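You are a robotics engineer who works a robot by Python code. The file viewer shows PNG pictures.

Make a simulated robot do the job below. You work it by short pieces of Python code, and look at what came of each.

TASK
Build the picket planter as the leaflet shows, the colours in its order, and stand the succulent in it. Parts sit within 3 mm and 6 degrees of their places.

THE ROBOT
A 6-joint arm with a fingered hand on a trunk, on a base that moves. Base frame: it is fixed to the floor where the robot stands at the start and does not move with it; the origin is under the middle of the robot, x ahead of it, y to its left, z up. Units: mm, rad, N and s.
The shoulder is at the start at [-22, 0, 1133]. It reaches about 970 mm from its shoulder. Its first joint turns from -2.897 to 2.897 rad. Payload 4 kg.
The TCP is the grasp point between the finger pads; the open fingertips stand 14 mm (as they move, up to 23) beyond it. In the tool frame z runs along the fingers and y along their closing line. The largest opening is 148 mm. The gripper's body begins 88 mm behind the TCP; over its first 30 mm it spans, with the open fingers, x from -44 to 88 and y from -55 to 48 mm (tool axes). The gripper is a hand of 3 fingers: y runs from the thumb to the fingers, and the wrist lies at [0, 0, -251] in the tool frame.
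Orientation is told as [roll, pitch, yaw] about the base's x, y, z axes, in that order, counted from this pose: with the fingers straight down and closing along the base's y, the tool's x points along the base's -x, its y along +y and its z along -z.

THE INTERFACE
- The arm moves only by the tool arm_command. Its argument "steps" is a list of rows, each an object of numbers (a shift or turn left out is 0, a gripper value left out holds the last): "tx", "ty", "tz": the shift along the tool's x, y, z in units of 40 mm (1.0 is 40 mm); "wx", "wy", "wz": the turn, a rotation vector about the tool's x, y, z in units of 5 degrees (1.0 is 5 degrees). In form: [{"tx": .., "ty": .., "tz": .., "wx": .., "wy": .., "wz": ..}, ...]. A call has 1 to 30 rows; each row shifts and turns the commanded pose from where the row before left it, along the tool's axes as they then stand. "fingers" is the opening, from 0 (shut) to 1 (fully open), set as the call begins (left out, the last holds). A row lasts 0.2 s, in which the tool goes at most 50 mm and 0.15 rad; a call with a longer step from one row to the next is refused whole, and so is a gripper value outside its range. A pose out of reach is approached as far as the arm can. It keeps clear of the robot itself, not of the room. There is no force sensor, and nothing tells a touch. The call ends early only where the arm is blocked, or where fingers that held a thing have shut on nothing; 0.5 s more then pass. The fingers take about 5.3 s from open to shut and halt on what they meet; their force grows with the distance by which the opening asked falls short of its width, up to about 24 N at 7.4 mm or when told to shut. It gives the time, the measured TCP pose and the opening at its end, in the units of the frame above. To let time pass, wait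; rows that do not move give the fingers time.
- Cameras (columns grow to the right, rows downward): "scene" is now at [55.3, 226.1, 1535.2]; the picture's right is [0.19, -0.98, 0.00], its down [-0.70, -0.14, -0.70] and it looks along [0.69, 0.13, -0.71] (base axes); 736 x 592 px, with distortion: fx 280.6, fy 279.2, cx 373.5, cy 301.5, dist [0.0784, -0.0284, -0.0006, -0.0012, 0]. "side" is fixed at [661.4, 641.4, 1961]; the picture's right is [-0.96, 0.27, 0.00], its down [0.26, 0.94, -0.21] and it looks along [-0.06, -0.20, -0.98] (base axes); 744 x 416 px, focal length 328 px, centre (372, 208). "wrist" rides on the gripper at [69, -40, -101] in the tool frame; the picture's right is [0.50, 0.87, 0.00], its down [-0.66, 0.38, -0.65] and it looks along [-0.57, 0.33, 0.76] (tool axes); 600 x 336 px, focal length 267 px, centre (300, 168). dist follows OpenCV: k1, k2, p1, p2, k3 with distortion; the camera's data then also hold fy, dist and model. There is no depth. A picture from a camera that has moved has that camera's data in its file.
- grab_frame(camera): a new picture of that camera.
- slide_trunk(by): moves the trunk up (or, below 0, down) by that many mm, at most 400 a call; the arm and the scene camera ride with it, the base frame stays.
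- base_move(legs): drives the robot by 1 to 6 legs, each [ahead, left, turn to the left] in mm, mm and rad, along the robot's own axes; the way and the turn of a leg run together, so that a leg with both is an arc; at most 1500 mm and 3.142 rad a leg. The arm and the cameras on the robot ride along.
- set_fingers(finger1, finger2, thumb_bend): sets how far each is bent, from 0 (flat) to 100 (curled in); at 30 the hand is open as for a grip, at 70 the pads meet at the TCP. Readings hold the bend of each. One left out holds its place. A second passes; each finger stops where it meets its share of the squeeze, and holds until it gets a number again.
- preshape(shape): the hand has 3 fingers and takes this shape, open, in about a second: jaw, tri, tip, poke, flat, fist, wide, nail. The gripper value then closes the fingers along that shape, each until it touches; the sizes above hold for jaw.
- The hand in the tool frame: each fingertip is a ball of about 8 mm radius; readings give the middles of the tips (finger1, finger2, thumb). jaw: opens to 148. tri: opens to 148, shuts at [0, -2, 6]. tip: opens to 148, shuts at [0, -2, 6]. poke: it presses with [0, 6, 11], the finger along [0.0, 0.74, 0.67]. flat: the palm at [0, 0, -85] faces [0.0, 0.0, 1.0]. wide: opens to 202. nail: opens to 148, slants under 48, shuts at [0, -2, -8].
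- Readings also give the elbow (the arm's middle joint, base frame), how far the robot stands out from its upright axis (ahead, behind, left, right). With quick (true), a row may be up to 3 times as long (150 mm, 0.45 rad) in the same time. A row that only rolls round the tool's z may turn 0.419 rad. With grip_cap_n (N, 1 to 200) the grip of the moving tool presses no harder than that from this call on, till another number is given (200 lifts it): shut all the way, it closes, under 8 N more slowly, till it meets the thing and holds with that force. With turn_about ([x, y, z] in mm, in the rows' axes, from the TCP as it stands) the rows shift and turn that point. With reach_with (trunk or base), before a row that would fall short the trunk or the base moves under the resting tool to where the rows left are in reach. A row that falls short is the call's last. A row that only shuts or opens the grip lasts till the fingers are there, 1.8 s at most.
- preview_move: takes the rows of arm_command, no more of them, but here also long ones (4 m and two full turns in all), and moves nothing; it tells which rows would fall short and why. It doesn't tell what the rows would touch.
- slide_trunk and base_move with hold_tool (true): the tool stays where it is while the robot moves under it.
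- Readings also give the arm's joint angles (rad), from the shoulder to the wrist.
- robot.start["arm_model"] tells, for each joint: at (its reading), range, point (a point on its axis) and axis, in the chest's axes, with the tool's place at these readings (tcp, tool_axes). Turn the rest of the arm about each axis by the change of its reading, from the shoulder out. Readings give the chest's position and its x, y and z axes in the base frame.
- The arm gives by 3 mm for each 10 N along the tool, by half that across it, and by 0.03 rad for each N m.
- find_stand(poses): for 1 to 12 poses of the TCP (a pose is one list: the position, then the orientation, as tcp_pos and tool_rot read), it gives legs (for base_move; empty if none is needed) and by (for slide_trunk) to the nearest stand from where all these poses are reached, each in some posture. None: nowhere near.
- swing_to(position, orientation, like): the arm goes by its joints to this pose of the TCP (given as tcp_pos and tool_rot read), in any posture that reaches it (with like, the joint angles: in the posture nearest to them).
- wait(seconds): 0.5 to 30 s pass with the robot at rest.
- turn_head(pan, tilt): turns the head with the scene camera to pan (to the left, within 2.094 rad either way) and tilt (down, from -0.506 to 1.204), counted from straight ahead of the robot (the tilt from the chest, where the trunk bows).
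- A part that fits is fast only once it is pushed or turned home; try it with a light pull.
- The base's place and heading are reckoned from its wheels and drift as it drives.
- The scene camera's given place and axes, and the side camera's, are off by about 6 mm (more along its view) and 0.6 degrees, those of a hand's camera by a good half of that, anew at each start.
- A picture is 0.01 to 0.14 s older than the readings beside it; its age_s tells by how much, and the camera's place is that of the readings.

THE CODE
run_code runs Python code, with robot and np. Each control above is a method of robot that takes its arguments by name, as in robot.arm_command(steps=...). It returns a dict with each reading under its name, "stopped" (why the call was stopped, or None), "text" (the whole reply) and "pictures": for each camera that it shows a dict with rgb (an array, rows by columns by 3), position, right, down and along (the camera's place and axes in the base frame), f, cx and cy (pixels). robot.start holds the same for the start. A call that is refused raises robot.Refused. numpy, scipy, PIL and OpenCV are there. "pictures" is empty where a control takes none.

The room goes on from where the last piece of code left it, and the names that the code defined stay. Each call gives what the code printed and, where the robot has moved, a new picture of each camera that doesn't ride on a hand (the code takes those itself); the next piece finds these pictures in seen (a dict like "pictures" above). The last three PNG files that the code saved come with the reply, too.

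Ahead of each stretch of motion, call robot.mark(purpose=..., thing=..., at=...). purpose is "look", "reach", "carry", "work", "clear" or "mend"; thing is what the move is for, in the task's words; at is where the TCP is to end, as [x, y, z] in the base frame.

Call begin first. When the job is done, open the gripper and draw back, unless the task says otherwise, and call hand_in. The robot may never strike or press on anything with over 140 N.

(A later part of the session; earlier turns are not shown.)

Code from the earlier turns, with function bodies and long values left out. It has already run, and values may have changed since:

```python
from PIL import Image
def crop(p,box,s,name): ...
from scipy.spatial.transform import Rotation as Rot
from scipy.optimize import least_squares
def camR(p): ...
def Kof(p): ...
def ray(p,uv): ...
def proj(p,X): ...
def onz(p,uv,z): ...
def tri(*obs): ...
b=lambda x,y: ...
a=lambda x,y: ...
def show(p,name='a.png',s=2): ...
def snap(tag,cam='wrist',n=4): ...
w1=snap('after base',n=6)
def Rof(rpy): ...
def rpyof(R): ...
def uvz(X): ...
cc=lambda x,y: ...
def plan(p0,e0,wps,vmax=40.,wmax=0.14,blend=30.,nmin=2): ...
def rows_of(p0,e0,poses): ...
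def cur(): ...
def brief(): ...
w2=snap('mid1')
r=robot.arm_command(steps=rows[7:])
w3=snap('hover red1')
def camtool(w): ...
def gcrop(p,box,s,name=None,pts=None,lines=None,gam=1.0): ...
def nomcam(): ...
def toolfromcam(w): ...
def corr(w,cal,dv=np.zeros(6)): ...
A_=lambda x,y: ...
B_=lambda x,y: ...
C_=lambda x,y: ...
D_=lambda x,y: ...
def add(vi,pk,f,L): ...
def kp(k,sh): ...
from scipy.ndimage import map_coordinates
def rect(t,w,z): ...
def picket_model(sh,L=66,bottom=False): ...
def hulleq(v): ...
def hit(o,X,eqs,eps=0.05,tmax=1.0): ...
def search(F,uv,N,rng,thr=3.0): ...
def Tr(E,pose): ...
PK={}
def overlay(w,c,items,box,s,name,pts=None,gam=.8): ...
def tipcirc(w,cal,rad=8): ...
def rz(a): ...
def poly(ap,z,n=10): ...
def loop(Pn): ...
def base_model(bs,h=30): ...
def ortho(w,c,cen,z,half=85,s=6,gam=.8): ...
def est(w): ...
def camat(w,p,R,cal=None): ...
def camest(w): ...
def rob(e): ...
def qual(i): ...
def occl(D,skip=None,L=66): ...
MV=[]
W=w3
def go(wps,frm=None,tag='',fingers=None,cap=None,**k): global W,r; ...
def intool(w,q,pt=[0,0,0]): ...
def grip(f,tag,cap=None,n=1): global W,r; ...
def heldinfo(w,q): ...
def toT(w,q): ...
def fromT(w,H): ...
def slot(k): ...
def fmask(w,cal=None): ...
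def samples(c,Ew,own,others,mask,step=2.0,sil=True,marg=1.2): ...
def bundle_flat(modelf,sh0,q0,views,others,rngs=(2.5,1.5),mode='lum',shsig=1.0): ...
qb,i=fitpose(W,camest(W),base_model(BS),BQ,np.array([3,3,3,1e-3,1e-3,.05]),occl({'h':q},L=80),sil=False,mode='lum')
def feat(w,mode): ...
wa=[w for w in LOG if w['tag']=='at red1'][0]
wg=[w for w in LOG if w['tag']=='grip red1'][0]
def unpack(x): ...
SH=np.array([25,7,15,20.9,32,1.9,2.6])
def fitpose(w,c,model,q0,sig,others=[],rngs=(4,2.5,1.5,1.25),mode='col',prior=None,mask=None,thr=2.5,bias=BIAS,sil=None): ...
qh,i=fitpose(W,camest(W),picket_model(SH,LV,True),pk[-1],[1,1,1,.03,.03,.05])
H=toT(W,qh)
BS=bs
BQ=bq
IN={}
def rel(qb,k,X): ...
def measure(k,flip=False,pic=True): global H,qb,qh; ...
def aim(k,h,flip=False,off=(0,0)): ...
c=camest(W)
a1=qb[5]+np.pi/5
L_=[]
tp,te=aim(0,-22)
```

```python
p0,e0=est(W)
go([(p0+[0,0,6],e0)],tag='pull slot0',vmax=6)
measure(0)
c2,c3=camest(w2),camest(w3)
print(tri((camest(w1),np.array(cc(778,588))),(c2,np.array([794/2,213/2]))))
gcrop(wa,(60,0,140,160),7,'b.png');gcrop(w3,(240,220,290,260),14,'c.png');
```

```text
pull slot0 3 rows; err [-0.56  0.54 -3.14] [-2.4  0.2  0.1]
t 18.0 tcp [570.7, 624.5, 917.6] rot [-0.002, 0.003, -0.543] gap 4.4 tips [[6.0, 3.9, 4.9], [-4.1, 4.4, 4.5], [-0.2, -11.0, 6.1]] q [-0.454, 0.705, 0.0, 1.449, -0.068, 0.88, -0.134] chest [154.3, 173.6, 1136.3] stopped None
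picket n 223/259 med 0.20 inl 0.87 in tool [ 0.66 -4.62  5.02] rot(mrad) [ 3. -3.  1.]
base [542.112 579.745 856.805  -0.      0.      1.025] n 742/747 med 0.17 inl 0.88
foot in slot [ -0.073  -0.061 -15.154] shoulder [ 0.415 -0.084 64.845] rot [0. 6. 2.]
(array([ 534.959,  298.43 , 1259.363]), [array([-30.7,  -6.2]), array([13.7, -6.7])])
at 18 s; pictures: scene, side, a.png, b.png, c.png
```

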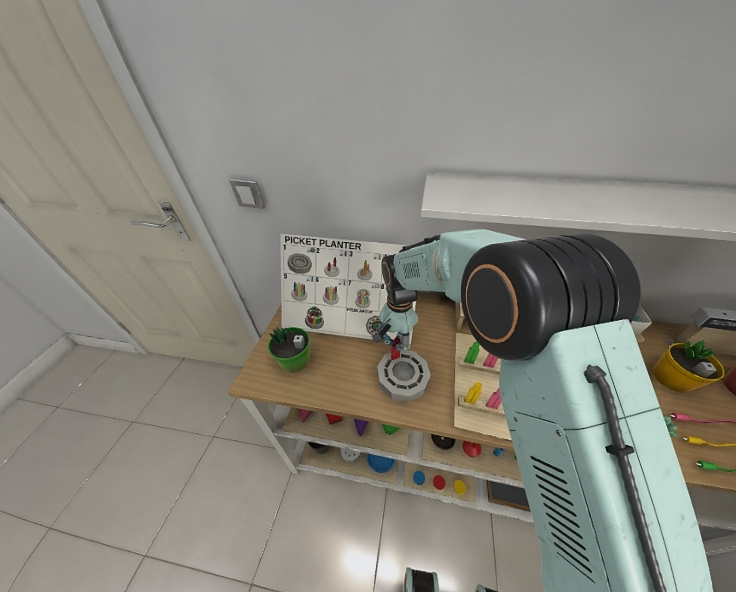

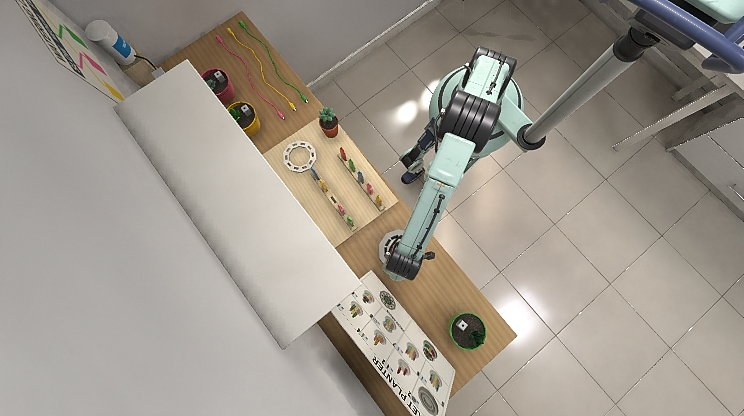

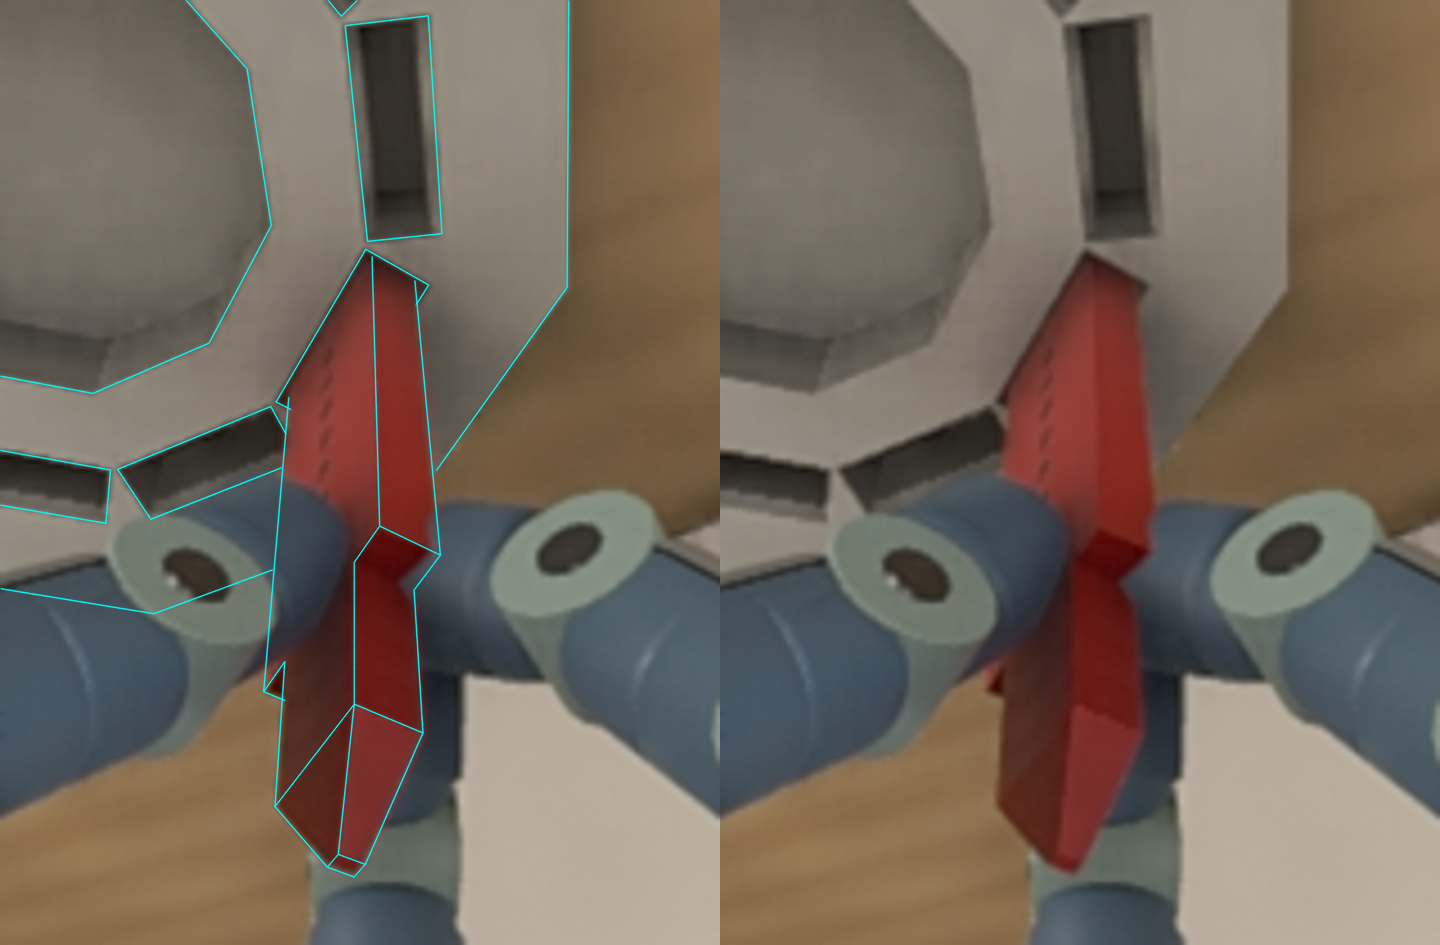

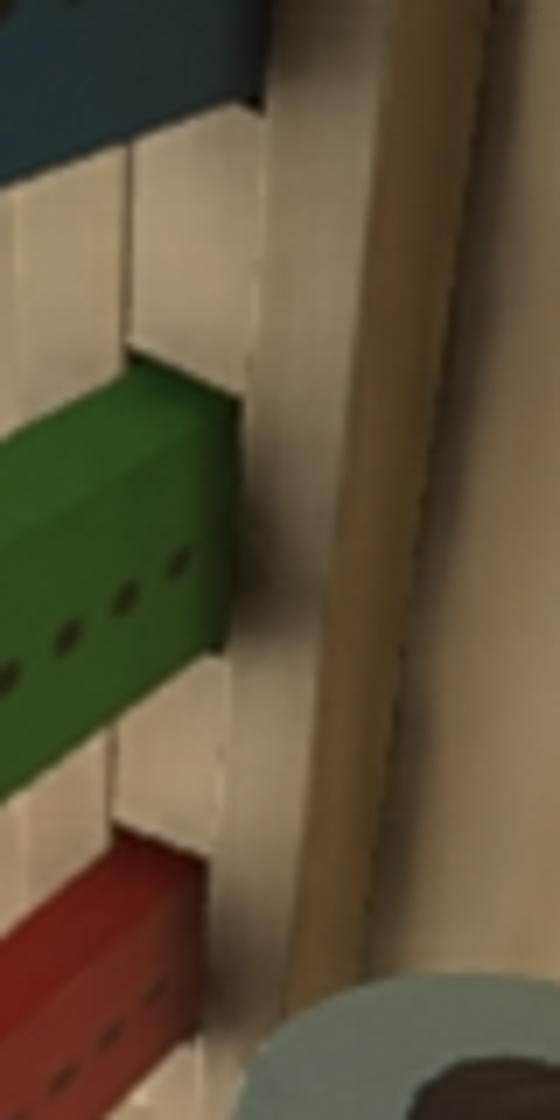

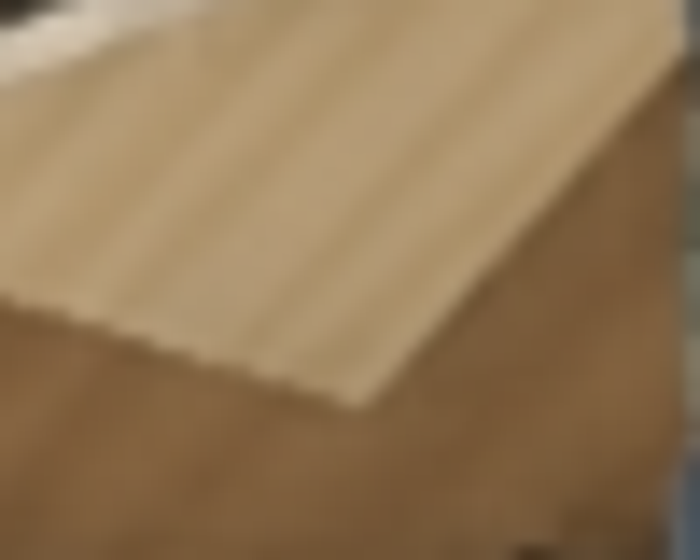

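```python
ca=camest(wa);ya=0.358;an=np.array([-np.sin(ya),np.cos(ya),0]);nn=np.array([np.cos(ya),np.sin(ya),0])
print('rack slot corner',tri((ca,np.array([60+128/7,343/7])),(c3,np.array(A_(668,170)))),tri((ca,np.array([60+243/7,398/7])),(c3,np.array(A_(745,211)))))
for zt in (844,845.3):
    T_=onz(ca,(60+355/7,330/7),zt);d=ray(ca,(60+447/7,330/7));X=ca['position']+d*((T_-ca['position'])@nn)/(d@nn);print(zt,X)
print('tray corner',tri((c3,np.array([240+362/14,220+410/14])),(ca,np.array([527/2,582/2]))))
# depth profile on the end wall of slot 1
c=camest(W);a1=qb[5]+np.pi/5
ds=np.arange(-4,30,1.);F=feat(W,'lum')[...,0]
for d in ds:
    uv=proj(c,np.array([qb[:3]+rz(a1)@[BS[2]+s,-13.4,-d] for s in (-2,-1,0,1,2)]));print(d,round(float(map_coordinates(F,[uv[:,1]-.5,uv[:,0]-.5],order=1).mean()),1),end=' | ')
```

```text
rack slot corner (array([610.457, 262.802, 844.346]), [array([-0.4, -0.5]), array([0.2, 0.4])]) (array([618.496, 265.534, 844.11 ]), [array([-0.6, -0.7]), array([0.4, 0.6])])
844 [624.442 272.841 826.877]
845.3 [624.685 273.803 828.311]
tray corner (array([927.929, 101.541, 830.34 ]), [array([0.1, 0. ]), array([-0.1, -0. ])])
-4.0 36.7 | -3.0 36.8 | -2.0 35.8 | -1.0 30.9 | 0.0 24.0 | 1.0 20.1 | 2.0 18.3 | 3.0 17.8 | 4.0 17.2 | 5.0 16.8 | 6.0 16.4 | 7.0 15.8 | 8.0 14.8 | 9.0 13.6 | 10.0 12.4 | 11.0 11.6 | 12.0 11.3 | 13.0 10.9 | 14.0 10.2 | 15.0 9.4 | 16.0 8.7 | 17.0 8.5 | 18.0 9.0 | 19.0 10.4 | 20.0 11.6 | 21.0 12.0 | 22.0 12.1 | 23.0 12.2 | 24.0 12.2 | 25.0 12.2 | 26.0 12.2 | 27.0 12.3 | 28.0 12.3 | 29.0 12.3 |
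at 18 s; pictures: none, as the robot has not moved
```

```python
def dz(d,tag,vmax=6,**k):
    p0,e0=est(W);return go([(p0+[0,0,d],e0)],tag=tag,vmax=vmax,**k)
dz(-11,'press2');measure(0,pic=False)
dz(10.5,'pull2');measure(0)
```

```text
press2 4 rows; err [ 0.39 -0.35  7.84] [ 2.9  0.3 -0.3]
t 19.3 tcp [570.3, 625.1, 914.6] rot [0.0, 0.004, -0.543] gap 5.7 tips [[6.0, 3.9, 4.9], [-4.1, 4.4, 4.5], [-0.2, -12.3, 5.2]] q [-0.452, 0.712, 0.0, 1.45, -0.068, 0.871, -0.136] chest [154.2, 172.2, 1136.7] stopped None
picket n 227/257 med 0.18 inl 0.87 in tool [ 0.68 -4.58  4.21] rot(mrad) [ 7. -1. -3.]
base [542.299 579.601 856.792   0.      0.001   1.026] n 747/761 med 0.16 inl 0.87
foot in slot [ -0.159  -0.164 -17.504] shoulder [ 0.414 -0.397 62.493] rot [3. 7. 5.]
pull2 4 rows; err [ 0.04  0.17 -8.05] [-3.   0.8  1. ]
t 20.5 tcp [571.6, 624.0, 916.7] rot [-0.002, 0.004, -0.542] gap 5.6 tips [[6.0, 3.9, 4.9], [-4.1, 4.4, 4.5], [0.7, -13.2, 5.7]] q [-0.454, 0.707, 0.0, 1.449, -0.068, 0.88, -0.134] chest [153.8, 173.8, 1135.8] stopped None
picket n 228/261 med 0.24 inl 0.88 in tool [ 0.74 -4.81  4.84] rot(mrad) [ 7. -2.  3.]
base [542.421 579.419 856.763   0.     -0.      1.026] n 731/738 med 0.17 inl 0.87
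foot in slot [ -0.343   0.114 -15.628] shoulder [ 0.447 -0.098 64.368] rot [ 3. 10. -1.]
at 21 s; pictures: scene, side, a.png
```

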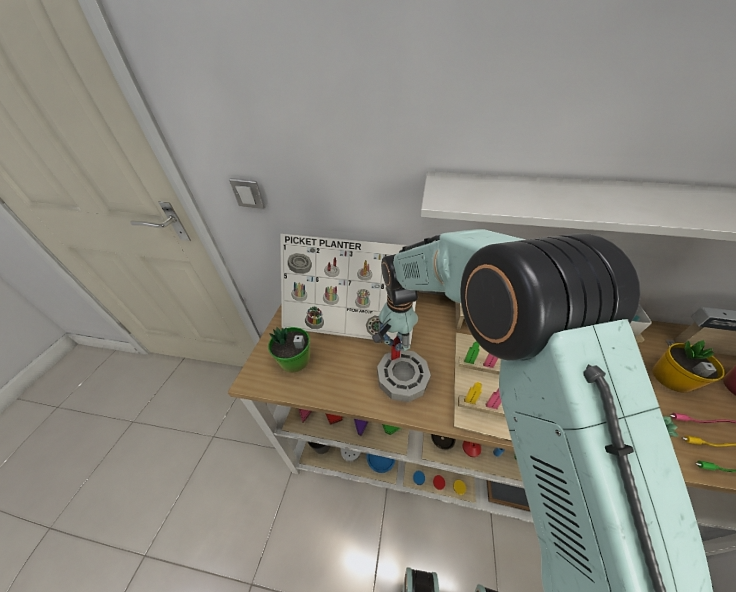

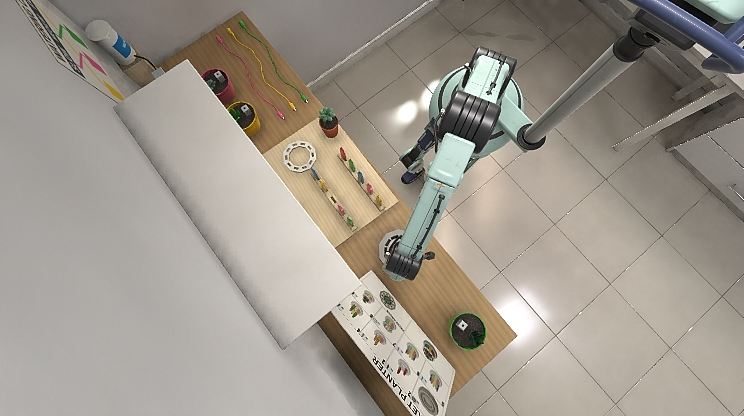

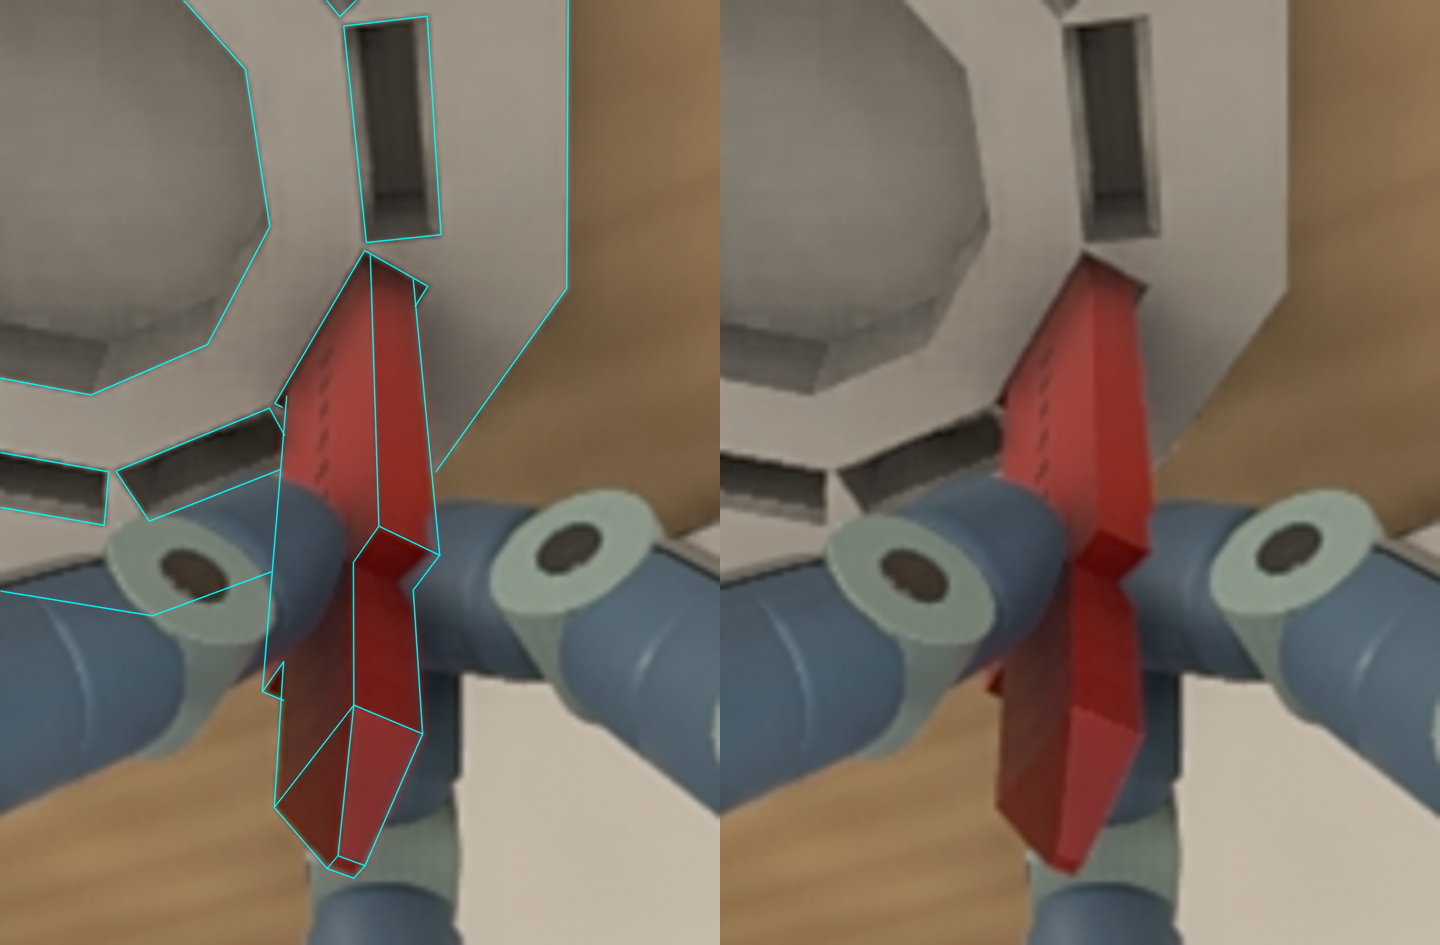

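```python
dz(-2.6,'seat0');measure(0,pic=False);IN['R0']=qh.copy();BQ[:3]=[542.4,579.7,856.5]
OPEN=0.26
def release(thing,tag):
    p0,_=est(W);robot.mark(purpose="clear",thing=thing,at=[float(p0[0]),float(p0[1]),990.]);grip(OPEN,tag)
def chain(pr=False):
    """estimate of the commanded pose, from all rows sent so far"""
    def run(x):
        pc=np.array([610.7,382,1113.])+x[:3];Rc=Rot.from_rotvec(x[3:]*1e-3).as_matrix()@Rof([0,0,.399]);o=[]
        for p0,e0,pe,w in [(np.array([610.7,382,1113.]),np.array([0,0,.399]),np.array([718.98,348.44,980,0,0,-1.2]),w3)]+MV:
            Ra=Rof(e0);pc=pc+Rc@Ra.T@(pe[:3]-p0);Rc=Rc@Ra.T@Rof(pe[3:]);p,e=est(w)
            if not w['tag'].startswith(('press','seat')):o.append((w['tag'],p-pc,Rot.from_matrix(Rof(e)@Rc.T).as_rotvec()*1e3))
        return pc,Rc,o
    so=least_squares(lambda x:np.r_[np.ravel([np.r_[a/1.,b/3] for _,a,b in run(x)[2]]),x[:3]/.7,x[3:]/2],np.zeros(6))
    pc,Rc,o=run(so.x)
    if pr:
        print(so.x)
        for l in o[-pr:]:print(*l)
    e=rpyof(Rc);e[2]+=2*np.pi*np.round((est(W)[1][2]-e[2])/(2*np.pi))
    return pc,e
release('first red picket','rel0')
q,i=fitpose(W,camest(W),picket_model(SH,60),qh,[1,1,.7,.03,.03,.05]);print(q,qual(i),rel(qb,0,q[:3]));IN['R0']=q
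YP=0.356-np.pi/2;GZ=908.;GY=4.0
def gpos(n): g=Tr(np.array([0,0,-9.]),PK[n])+GY*nn;g[2]=GZ;return g
g=gpos('Rf');p0,e0=chain(12)
robot.mark(purpose="reach",thing="second red picket",at=[float(v) for v in g])
go([(np.r_[p0[:2],995],[0,0,e0[2]]),(np.r_[g[:2],995],[0,0,YP]),(np.r_[g[:2],950],[0,0,YP])],frm=(p0,e0),tag='hover Rf',blend=22)
q,i=fitpose(W,camest(W),picket_model(SH,60),PK['Rf'],[2,2,.3,.01,.01,.02],occl(PK,'Rf'));print(q,PK['Rf'],qual(i),heldinfo(W,q))
overlay(W,camest(W),[(*picket_model(SH,66),q)],(0,0,600,336),2.5,'a.png');chain(2)
```

```text
seat0 2 rows; err [0.17 0.27 0.31] [0.3 0.1 0.2]
t 21.1 tcp [571.2, 625.3, 915.0] rot [-0.002, 0.004, -0.542] gap 5.6 tips [[6.0, 3.9, 4.9], [-4.1, 4.4, 4.5], [0.7, -13.2, 5.7]] q [-0.454, 0.71, 0.0, 1.449, -0.068, 0.876, -0.134] chest [153.8, 173.8, 1135.8] stopped None
picket n 217/257 med 0.19 inl 0.87 in tool [ 0.61 -4.75  4.9 ] rot(mrad) [ 8. -2.  6.]
base [542.458 579.514 856.018   0.     -0.      1.026] n 738/747 med 0.17 inl 0.87
foot in slot [ -0.161  -0.106 -17.233] shoulder [ 0.742 -0.267 62.762] rot [ 2. 11. -4.]
t 22.3 tcp [570.7, 624.4, 914.0] rot [-0.002, 0.004, -0.542] gap 39.4 tips [[23.5, 14.0, 6.1], [-22.5, 12.9, 6.4], [-0.1, -26.9, 6.3]] q [-0.454, 0.71, 0.0, 1.449, -0.068, 0.874, -0.134] chest [153.8, 173.8, 1135.8] stopped None
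[567.954 621.628 919.388   0.001   0.01    1.02 ] n 227/289 med 0.12 inl 0.95 [ 1.017 -0.002 63.371]
[-0.227  1.351  0.849  0.197  0.82   1.905]
hover red1 [-1.344 -0.206  0.872] [ 0.281 -2.157 -2.755]
at red1 [ 0.7   -0.487  0.579] [ 1.373 -3.529  2.566]
over slot0 [ 0.356  2.318 -0.202] [-0.724  3.118 -3.071]
above slot0 [-0.337  0.729  0.092] [-1.146 -1.881 -1.226]
in slot0 [ 0.165 -0.259 -0.289] [-2.005  2.529  3.242]
pull slot0 [-0.21   0.435  0.443] [-0.661  1.952  3.666]
pull2 [0.207 0.226 0.239] [-0.171  2.953  4.347]
hover Rf 16 rows; err [-1.33 -0.11  0.1 ] [-1.8 -3.  -1.4]
t 26.2 tcp [640.3, 206.1, 949.7] rot [-0.002, -0.004, -1.216] gap 39.1 tips [[23.8, 12.9, 6.0], [-24.1, 13.2, 6.6], [-0.1, -26.9, 6.3]] q [0.36, 0.379, 0.0, 1.958, 0.065, 0.689, -0.361] chest [153.7, 173.8, 1135.8] stopped None
[638.708 204.935 911.194  -0.002   0.001   0.352] [638.497 204.886 911.302  -0.007   0.005   0.36 ] n 186/195 med 0.12 inl 0.96 in tool [-0.21 -2.38 47.91] rot(mrad) [-1.  1.  3.]
[-0.379  1.382  0.888 -0.1    0.931  1.532]
pull2 [0.292 0.238 0.267] [0.126 2.842 4.719]
hover Rf [-1.094 -0.084  0.013] [-3.177  0.524 -1.008]
at 26 s; pictures: scene, side, a.png
```

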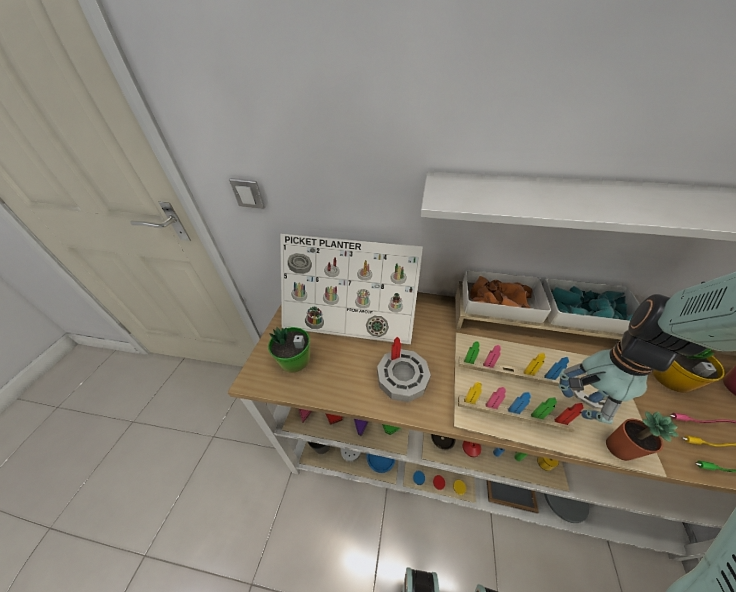

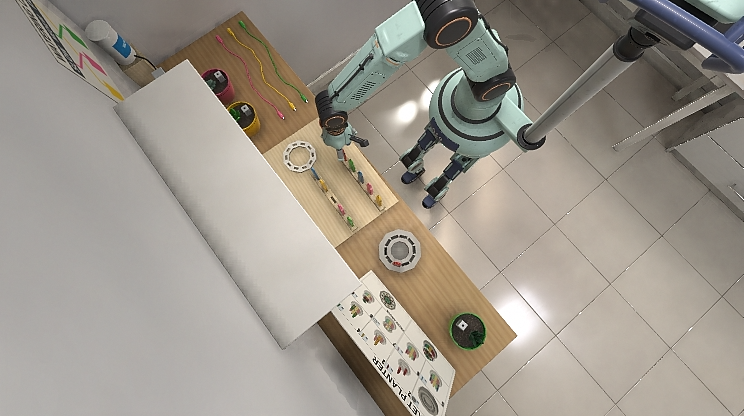

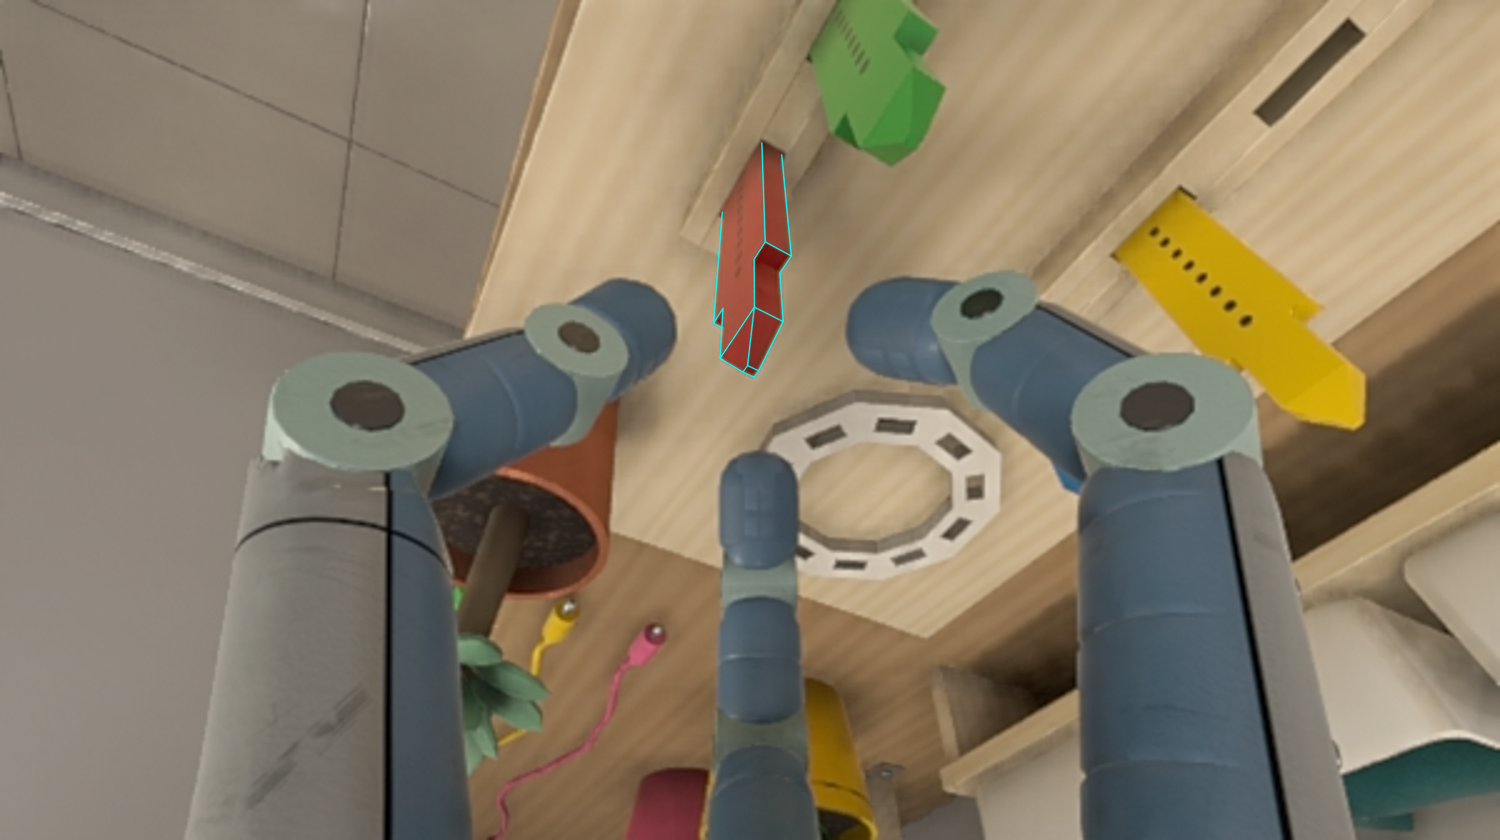

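```python
RN=np.array([[0,1,0],[1,0,0],[0,0,-1.]])
def goc(wps,**k): return go(wps,frm=chain(),**k)
def grasp(n):
    global H
    q,i=fitpose(W,camest(W),picket_model(SH,60),PK[n],[2,2,.3,.01,.01,.02],occl(PK,n));print('open:',qual(i),heldinfo(W,q))
    t=intool(W,q,[0,0,-9]);assert i['inl']>.7 and abs(t[0])<2.5 and abs(t[1]+4)<3,t
    grip(0,'grip '+n)
    q,i=fitpose(W,camest(W),picket_model(SH,60),q,[1.5,1.5,.7,.03,.03,.04],occl(PK,n));print('shut:',qual(i),heldinfo(W,q))
    assert i['inl']>.65 and 2<r['finger_gap']<9
    H=toT(W,q);del PK[n]
    t=intool(W,q,[0,0,-9]);H=(np.array([t[0],-4.2,t[2]-9]),RN.copy())
def carry(k,thing,flip=False,yaw=None,zc=1048,h=8):
    global qb
    qb=BQ.copy();p0,e0=chain();tp,te=aim(k,h,flip)
    if yaw is not None: te[2]+=2*np.pi*np.round((yaw-te[2])/(2*np.pi))
    robot.mark(purpose="carry",thing=thing,at=[float(tp[0]),float(tp[1]),float(tp[2]-h-18)])
    go([(np.r_[p0[:2],zc],[0,0,YP]),(np.r_[tp[:2],zc],te),(tp,te)],frm=(p0,e0),tag='above slot%d'%k,blend=[22,14])
    measure(k,flip)
goc([(gpos('Rf'),[0,0,YP])],tag='at Rf',vmax=25)
grasp('Rf')
carry(5,"second red picket",flip=True)
```

```text
at Rf 4 rows; err [-0.67 -0.23  0.98] [-2.  -4.8 -3.7]
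t 27.4 tcp [641.1, 206.5, 908.3] rot [-0.002, -0.006, -1.218] gap 39.1 tips [[23.8, 12.9, 6.0], [-24.1, 13.2, 6.6], [-0.1, -26.9, 6.3]] q [0.354, 0.463, 0.0, 1.97, 0.072, 0.593, -0.365] chest [153.9, 173.8, 1135.8] stopped None
open: n 261/286 med 0.14 inl 0.97 in tool [-0.41 -4.02  6.33] rot(mrad) [ 3.  8. -1.]
t 29.3 tcp [640.7, 206.4, 908.4] rot [-0.004, -0.006, -1.216] gap 10.9 tips [[4.5, 7.4, 3.2], [-5.4, 7.5, 1.1], [-0.1, -9.9, 4.8]] q [0.354, 0.463, 0.0, 1.97, 0.072, 0.595, -0.365] chest [153.8, 173.8, 1135.8] stopped None
shut: n 181/246 med 0.17 inl 0.92 in tool [-0.2  -2.1   4.44] rot(mrad) [12.  1. -1.]
Traceback (most recent call last):
  File "code24", line 21, in <module>
    grasp('Rf')
    ~~~~~^^^^^^
  File "code24", line 10, in grasp
    assert i['inl']>.65 and 2<r['finger_gap']<9
           ^^^^^^^^^^^^^^^^^^^^^^^^^^^^^^^^^^^^
AssertionError
at 29 s; pictures: scene, side
```

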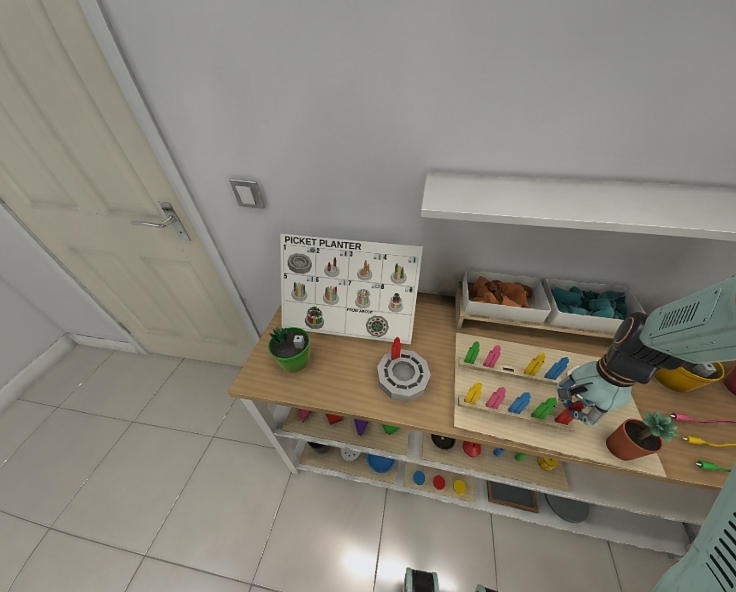

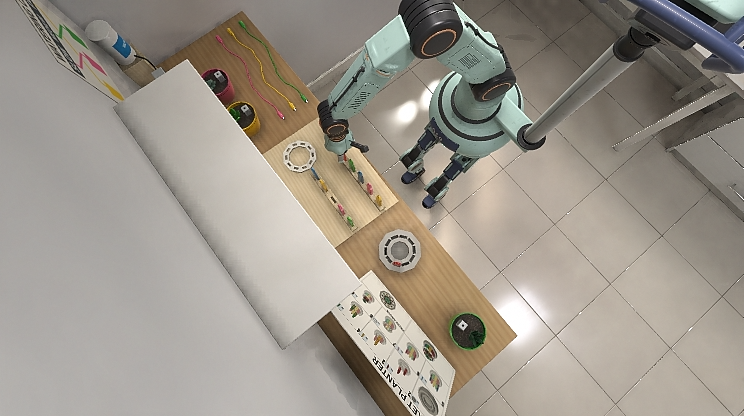

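```python
print(r['text'])
Wn=snap('x');Image.fromarray(np.hstack([gcrop(wg,(170,40,440,290),3,gam=.7),gcrop(Wn,(170,40,440,290),3,gam=.7)])).save('a.png')
```

```text
t: 29.3
tcp_pos: [640.7, 206.4, 908.4]
tool_rot: [-0.004, -0.006, -1.216]
finger_gap: 10.9
shape: jaw
bend: [71.0, 71.0, 68.0]
fingertips: [[4.5, 7.4, 3.2], [-5.4, 7.5, 1.1], [-0.1, -9.9, 4.8]]
joint angles: [0.354, 0.463, 0.0, 1.97, 0.072, 0.595, -0.365]
elbow: [418.2, 206.4, 1425.2]
joints allow a turn about the tool's z of: [3.316, -2.618]
trunk travel left (down, up): [-281.0, 35.0]
robot x, y, heading: [204.8, 194.5, 0.396]
stands out: [470.0, 273.0, 338.0, 260.0]
chest position: [153.8, 173.8, 1135.8]
chest axes: [[0.9141, 0.3858, -0.1249], [-0.3888, 0.9213, 0.0], [0.115, 0.0486, 0.9922]]
head pan, tilt: [0.19, 0.794]
at 29 s; pictures: a.png
```

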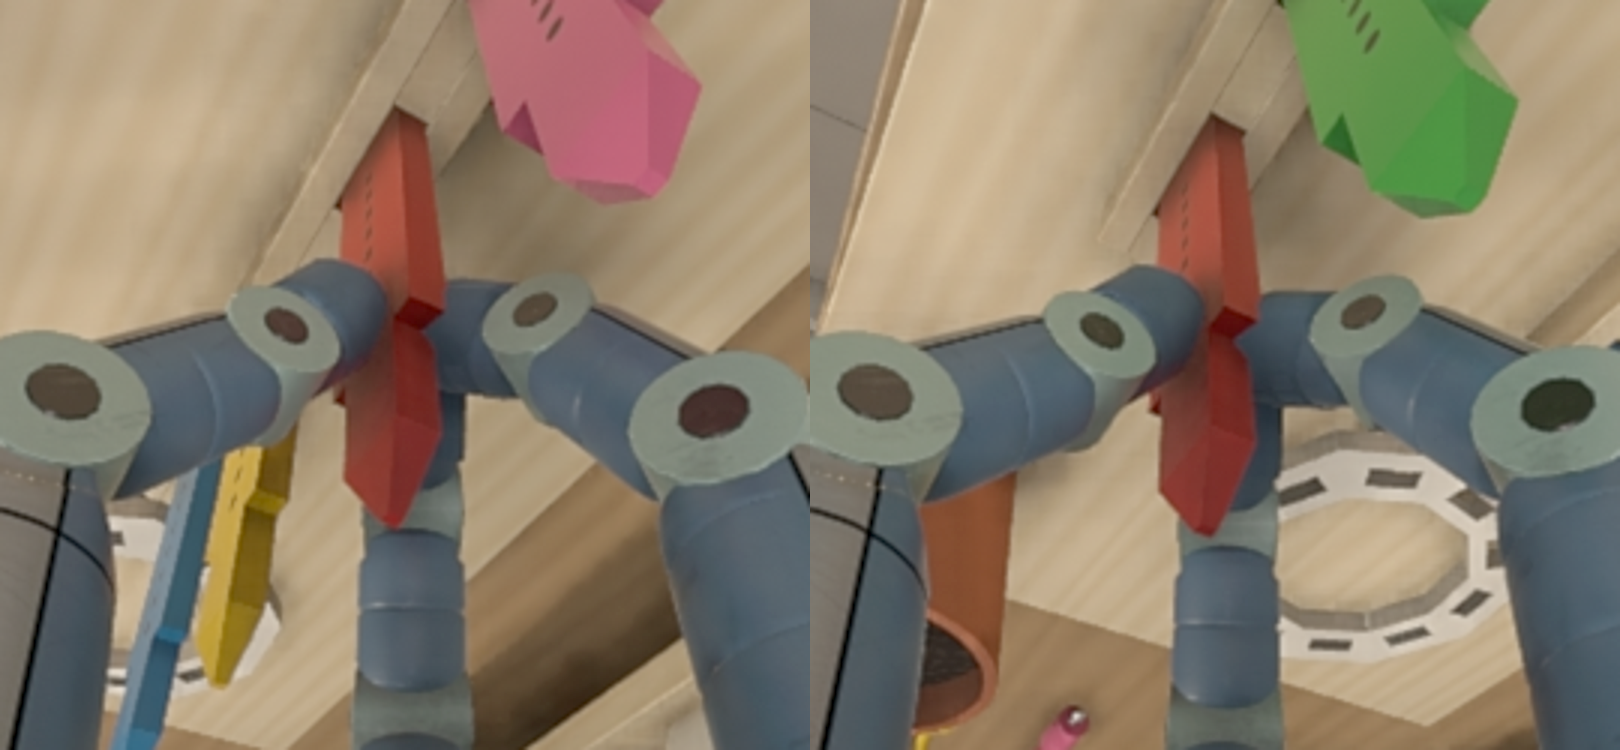

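```python
del PK['Rf'];H=(np.array([-.2,-3,4.4-9]),RN.copy())
carry(5,"second red picket",flip=True,h=25)
```

```text
above slot5 17 rows; err [-0.49  0.32 -0.91] [ 1.4 -2.2 -2.5]
t 33.1 tcp [517.9, 542.5, 955.8] rot [0.002, -0.002, -0.548] gap 10.3 tips [[4.8, 5.8, 2.9], [-5.0, 5.8, 2.8], [0.7, -10.8, 5.3]] q [-0.428, 0.431, 0.0, 1.843, -0.079, 0.754, -0.14] chest [154.0, 173.8, 1135.8] stopped None
picket n 267/296 med 0.21 inl 0.86 in tool [ 0.42 -3.14  4.05] rot(mrad) [-18.  -3.   5.]
base [542.272 579.71  856.209  -0.      0.      1.027] n 605/607 med 0.13 inl 0.93
foot in slot [-1.298 -0.861 24.741] shoulder [  0.224  -1.255 104.726] rot [  5.  19. -10.]
at 33 s; pictures: scene, side, a.png
```

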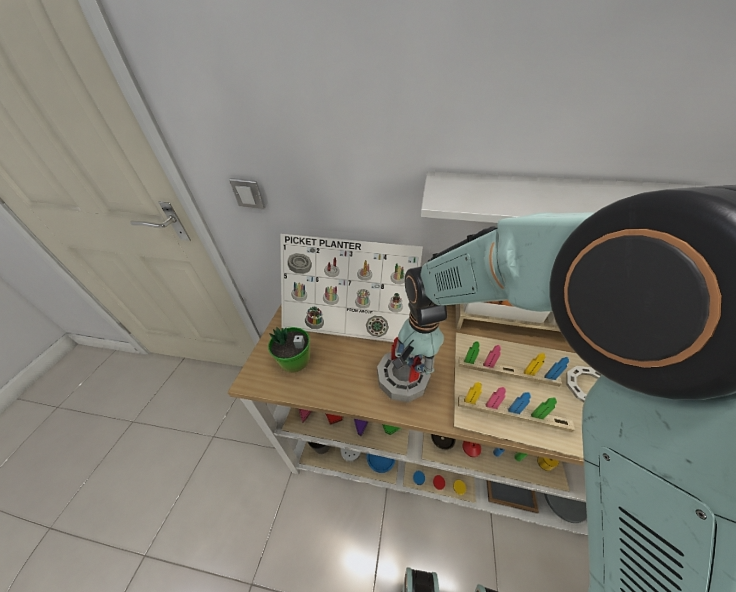

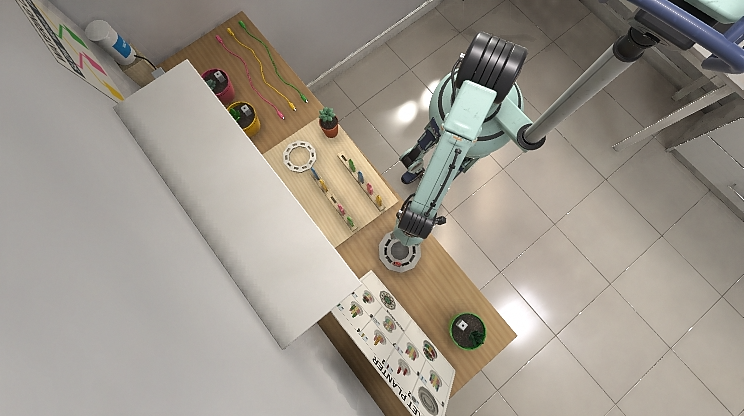

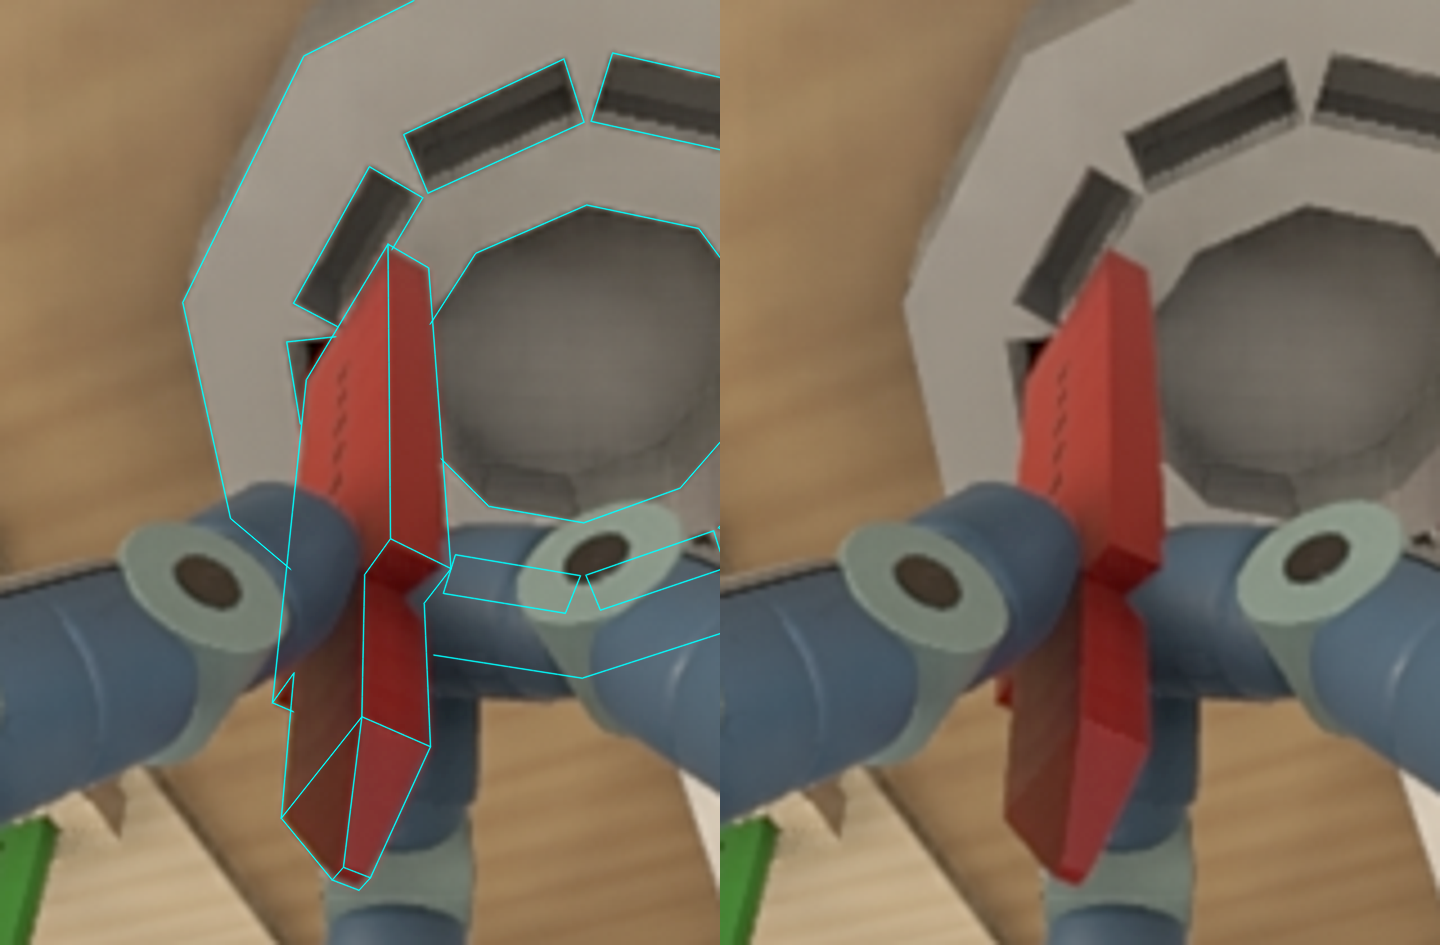

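```python
def mix(a=.5):
    (p,e),(p2,e2)=chain(),est(W);return a*p+(1-a)*p2,a*e+(1-a)*e2
def foot(k): return rel(qb,k,Tr(np.array([0,0,-80.]),qh))
def insert(k,flip=False):
    f=foot(k)
    if f[2]>12:
        go([aim(k,10,flip),aim(k,5,flip)],frm=mix(),tag='near slot%d'%k,vmax=14,blend=3);measure(k,flip);f=foot(k)
    assert abs(f[0])<2.6 and abs(f[1])<2.2,f
    go([aim(k,2,flip),aim(k,-18.3,flip)],frm=mix(.3),tag='seat%d'%k,vmax=7,blend=1);measure(k,flip)
    s=rel(qb,k,qh[:3]);assert s[2]<63.6,s
insert(5,True)
```

```text
near slot5 3 rows; err [-0.71 -0.49  0.27] [5.3 1.7 1.9]
t 34.0 tcp [518.7, 540.0, 937.2] rot [-0.012, 0.004, -0.537] gap 10.3 tips [[4.8, 5.8, 2.9], [-5.0, 5.8, 2.8], [0.7, -10.8, 5.3]] q [-0.422, 0.471, 0.0, 1.841, -0.075, 0.73, -0.159] chest [153.9, 173.9, 1135.8] stopped None
picket n 272/298 med 0.16 inl 0.90 in tool [ 0.58 -3.22  3.91] rot(mrad) [-18.  -1.   5.]
base [542.864 579.498 856.416   0.      0.      1.024] n 598/617 med 0.14 inl 0.91
foot in slot [ 0.598 -1.2    5.183] shoulder [ 1.018 -0.964 85.181] rot [-3.  5.  5.]
seat5 6 rows; err [0.37 0.94 1.46] [-3.5 -0.3 -2.4]
t 35.4 tcp [520.6, 542.3, 914.9] rot [-0.021, 0.001, -0.544] gap 10.4 tips [[4.8, 5.8, 2.9], [-5.0, 5.8, 2.8], [0.7, -10.8, 5.3]] q [-0.421, 0.518, 0.0, 1.836, -0.086, 0.695, -0.145] chest [153.7, 173.8, 1135.9] stopped None
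picket n 218/251 med 0.20 inl 0.90 in tool [ 0.48 -3.1   3.74] rot(mrad) [-15.   1.   6.]
base [543.317 580.087 856.192   0.001   0.001   1.024] n 657/720 med 0.17 inl 0.88
foot in slot [  0.089  -0.304 -16.43 ] shoulder [-0.422 -0.121 63.568] rot [-2. -6. -3.]
at 35 s; pictures: scene, side, a.png
```

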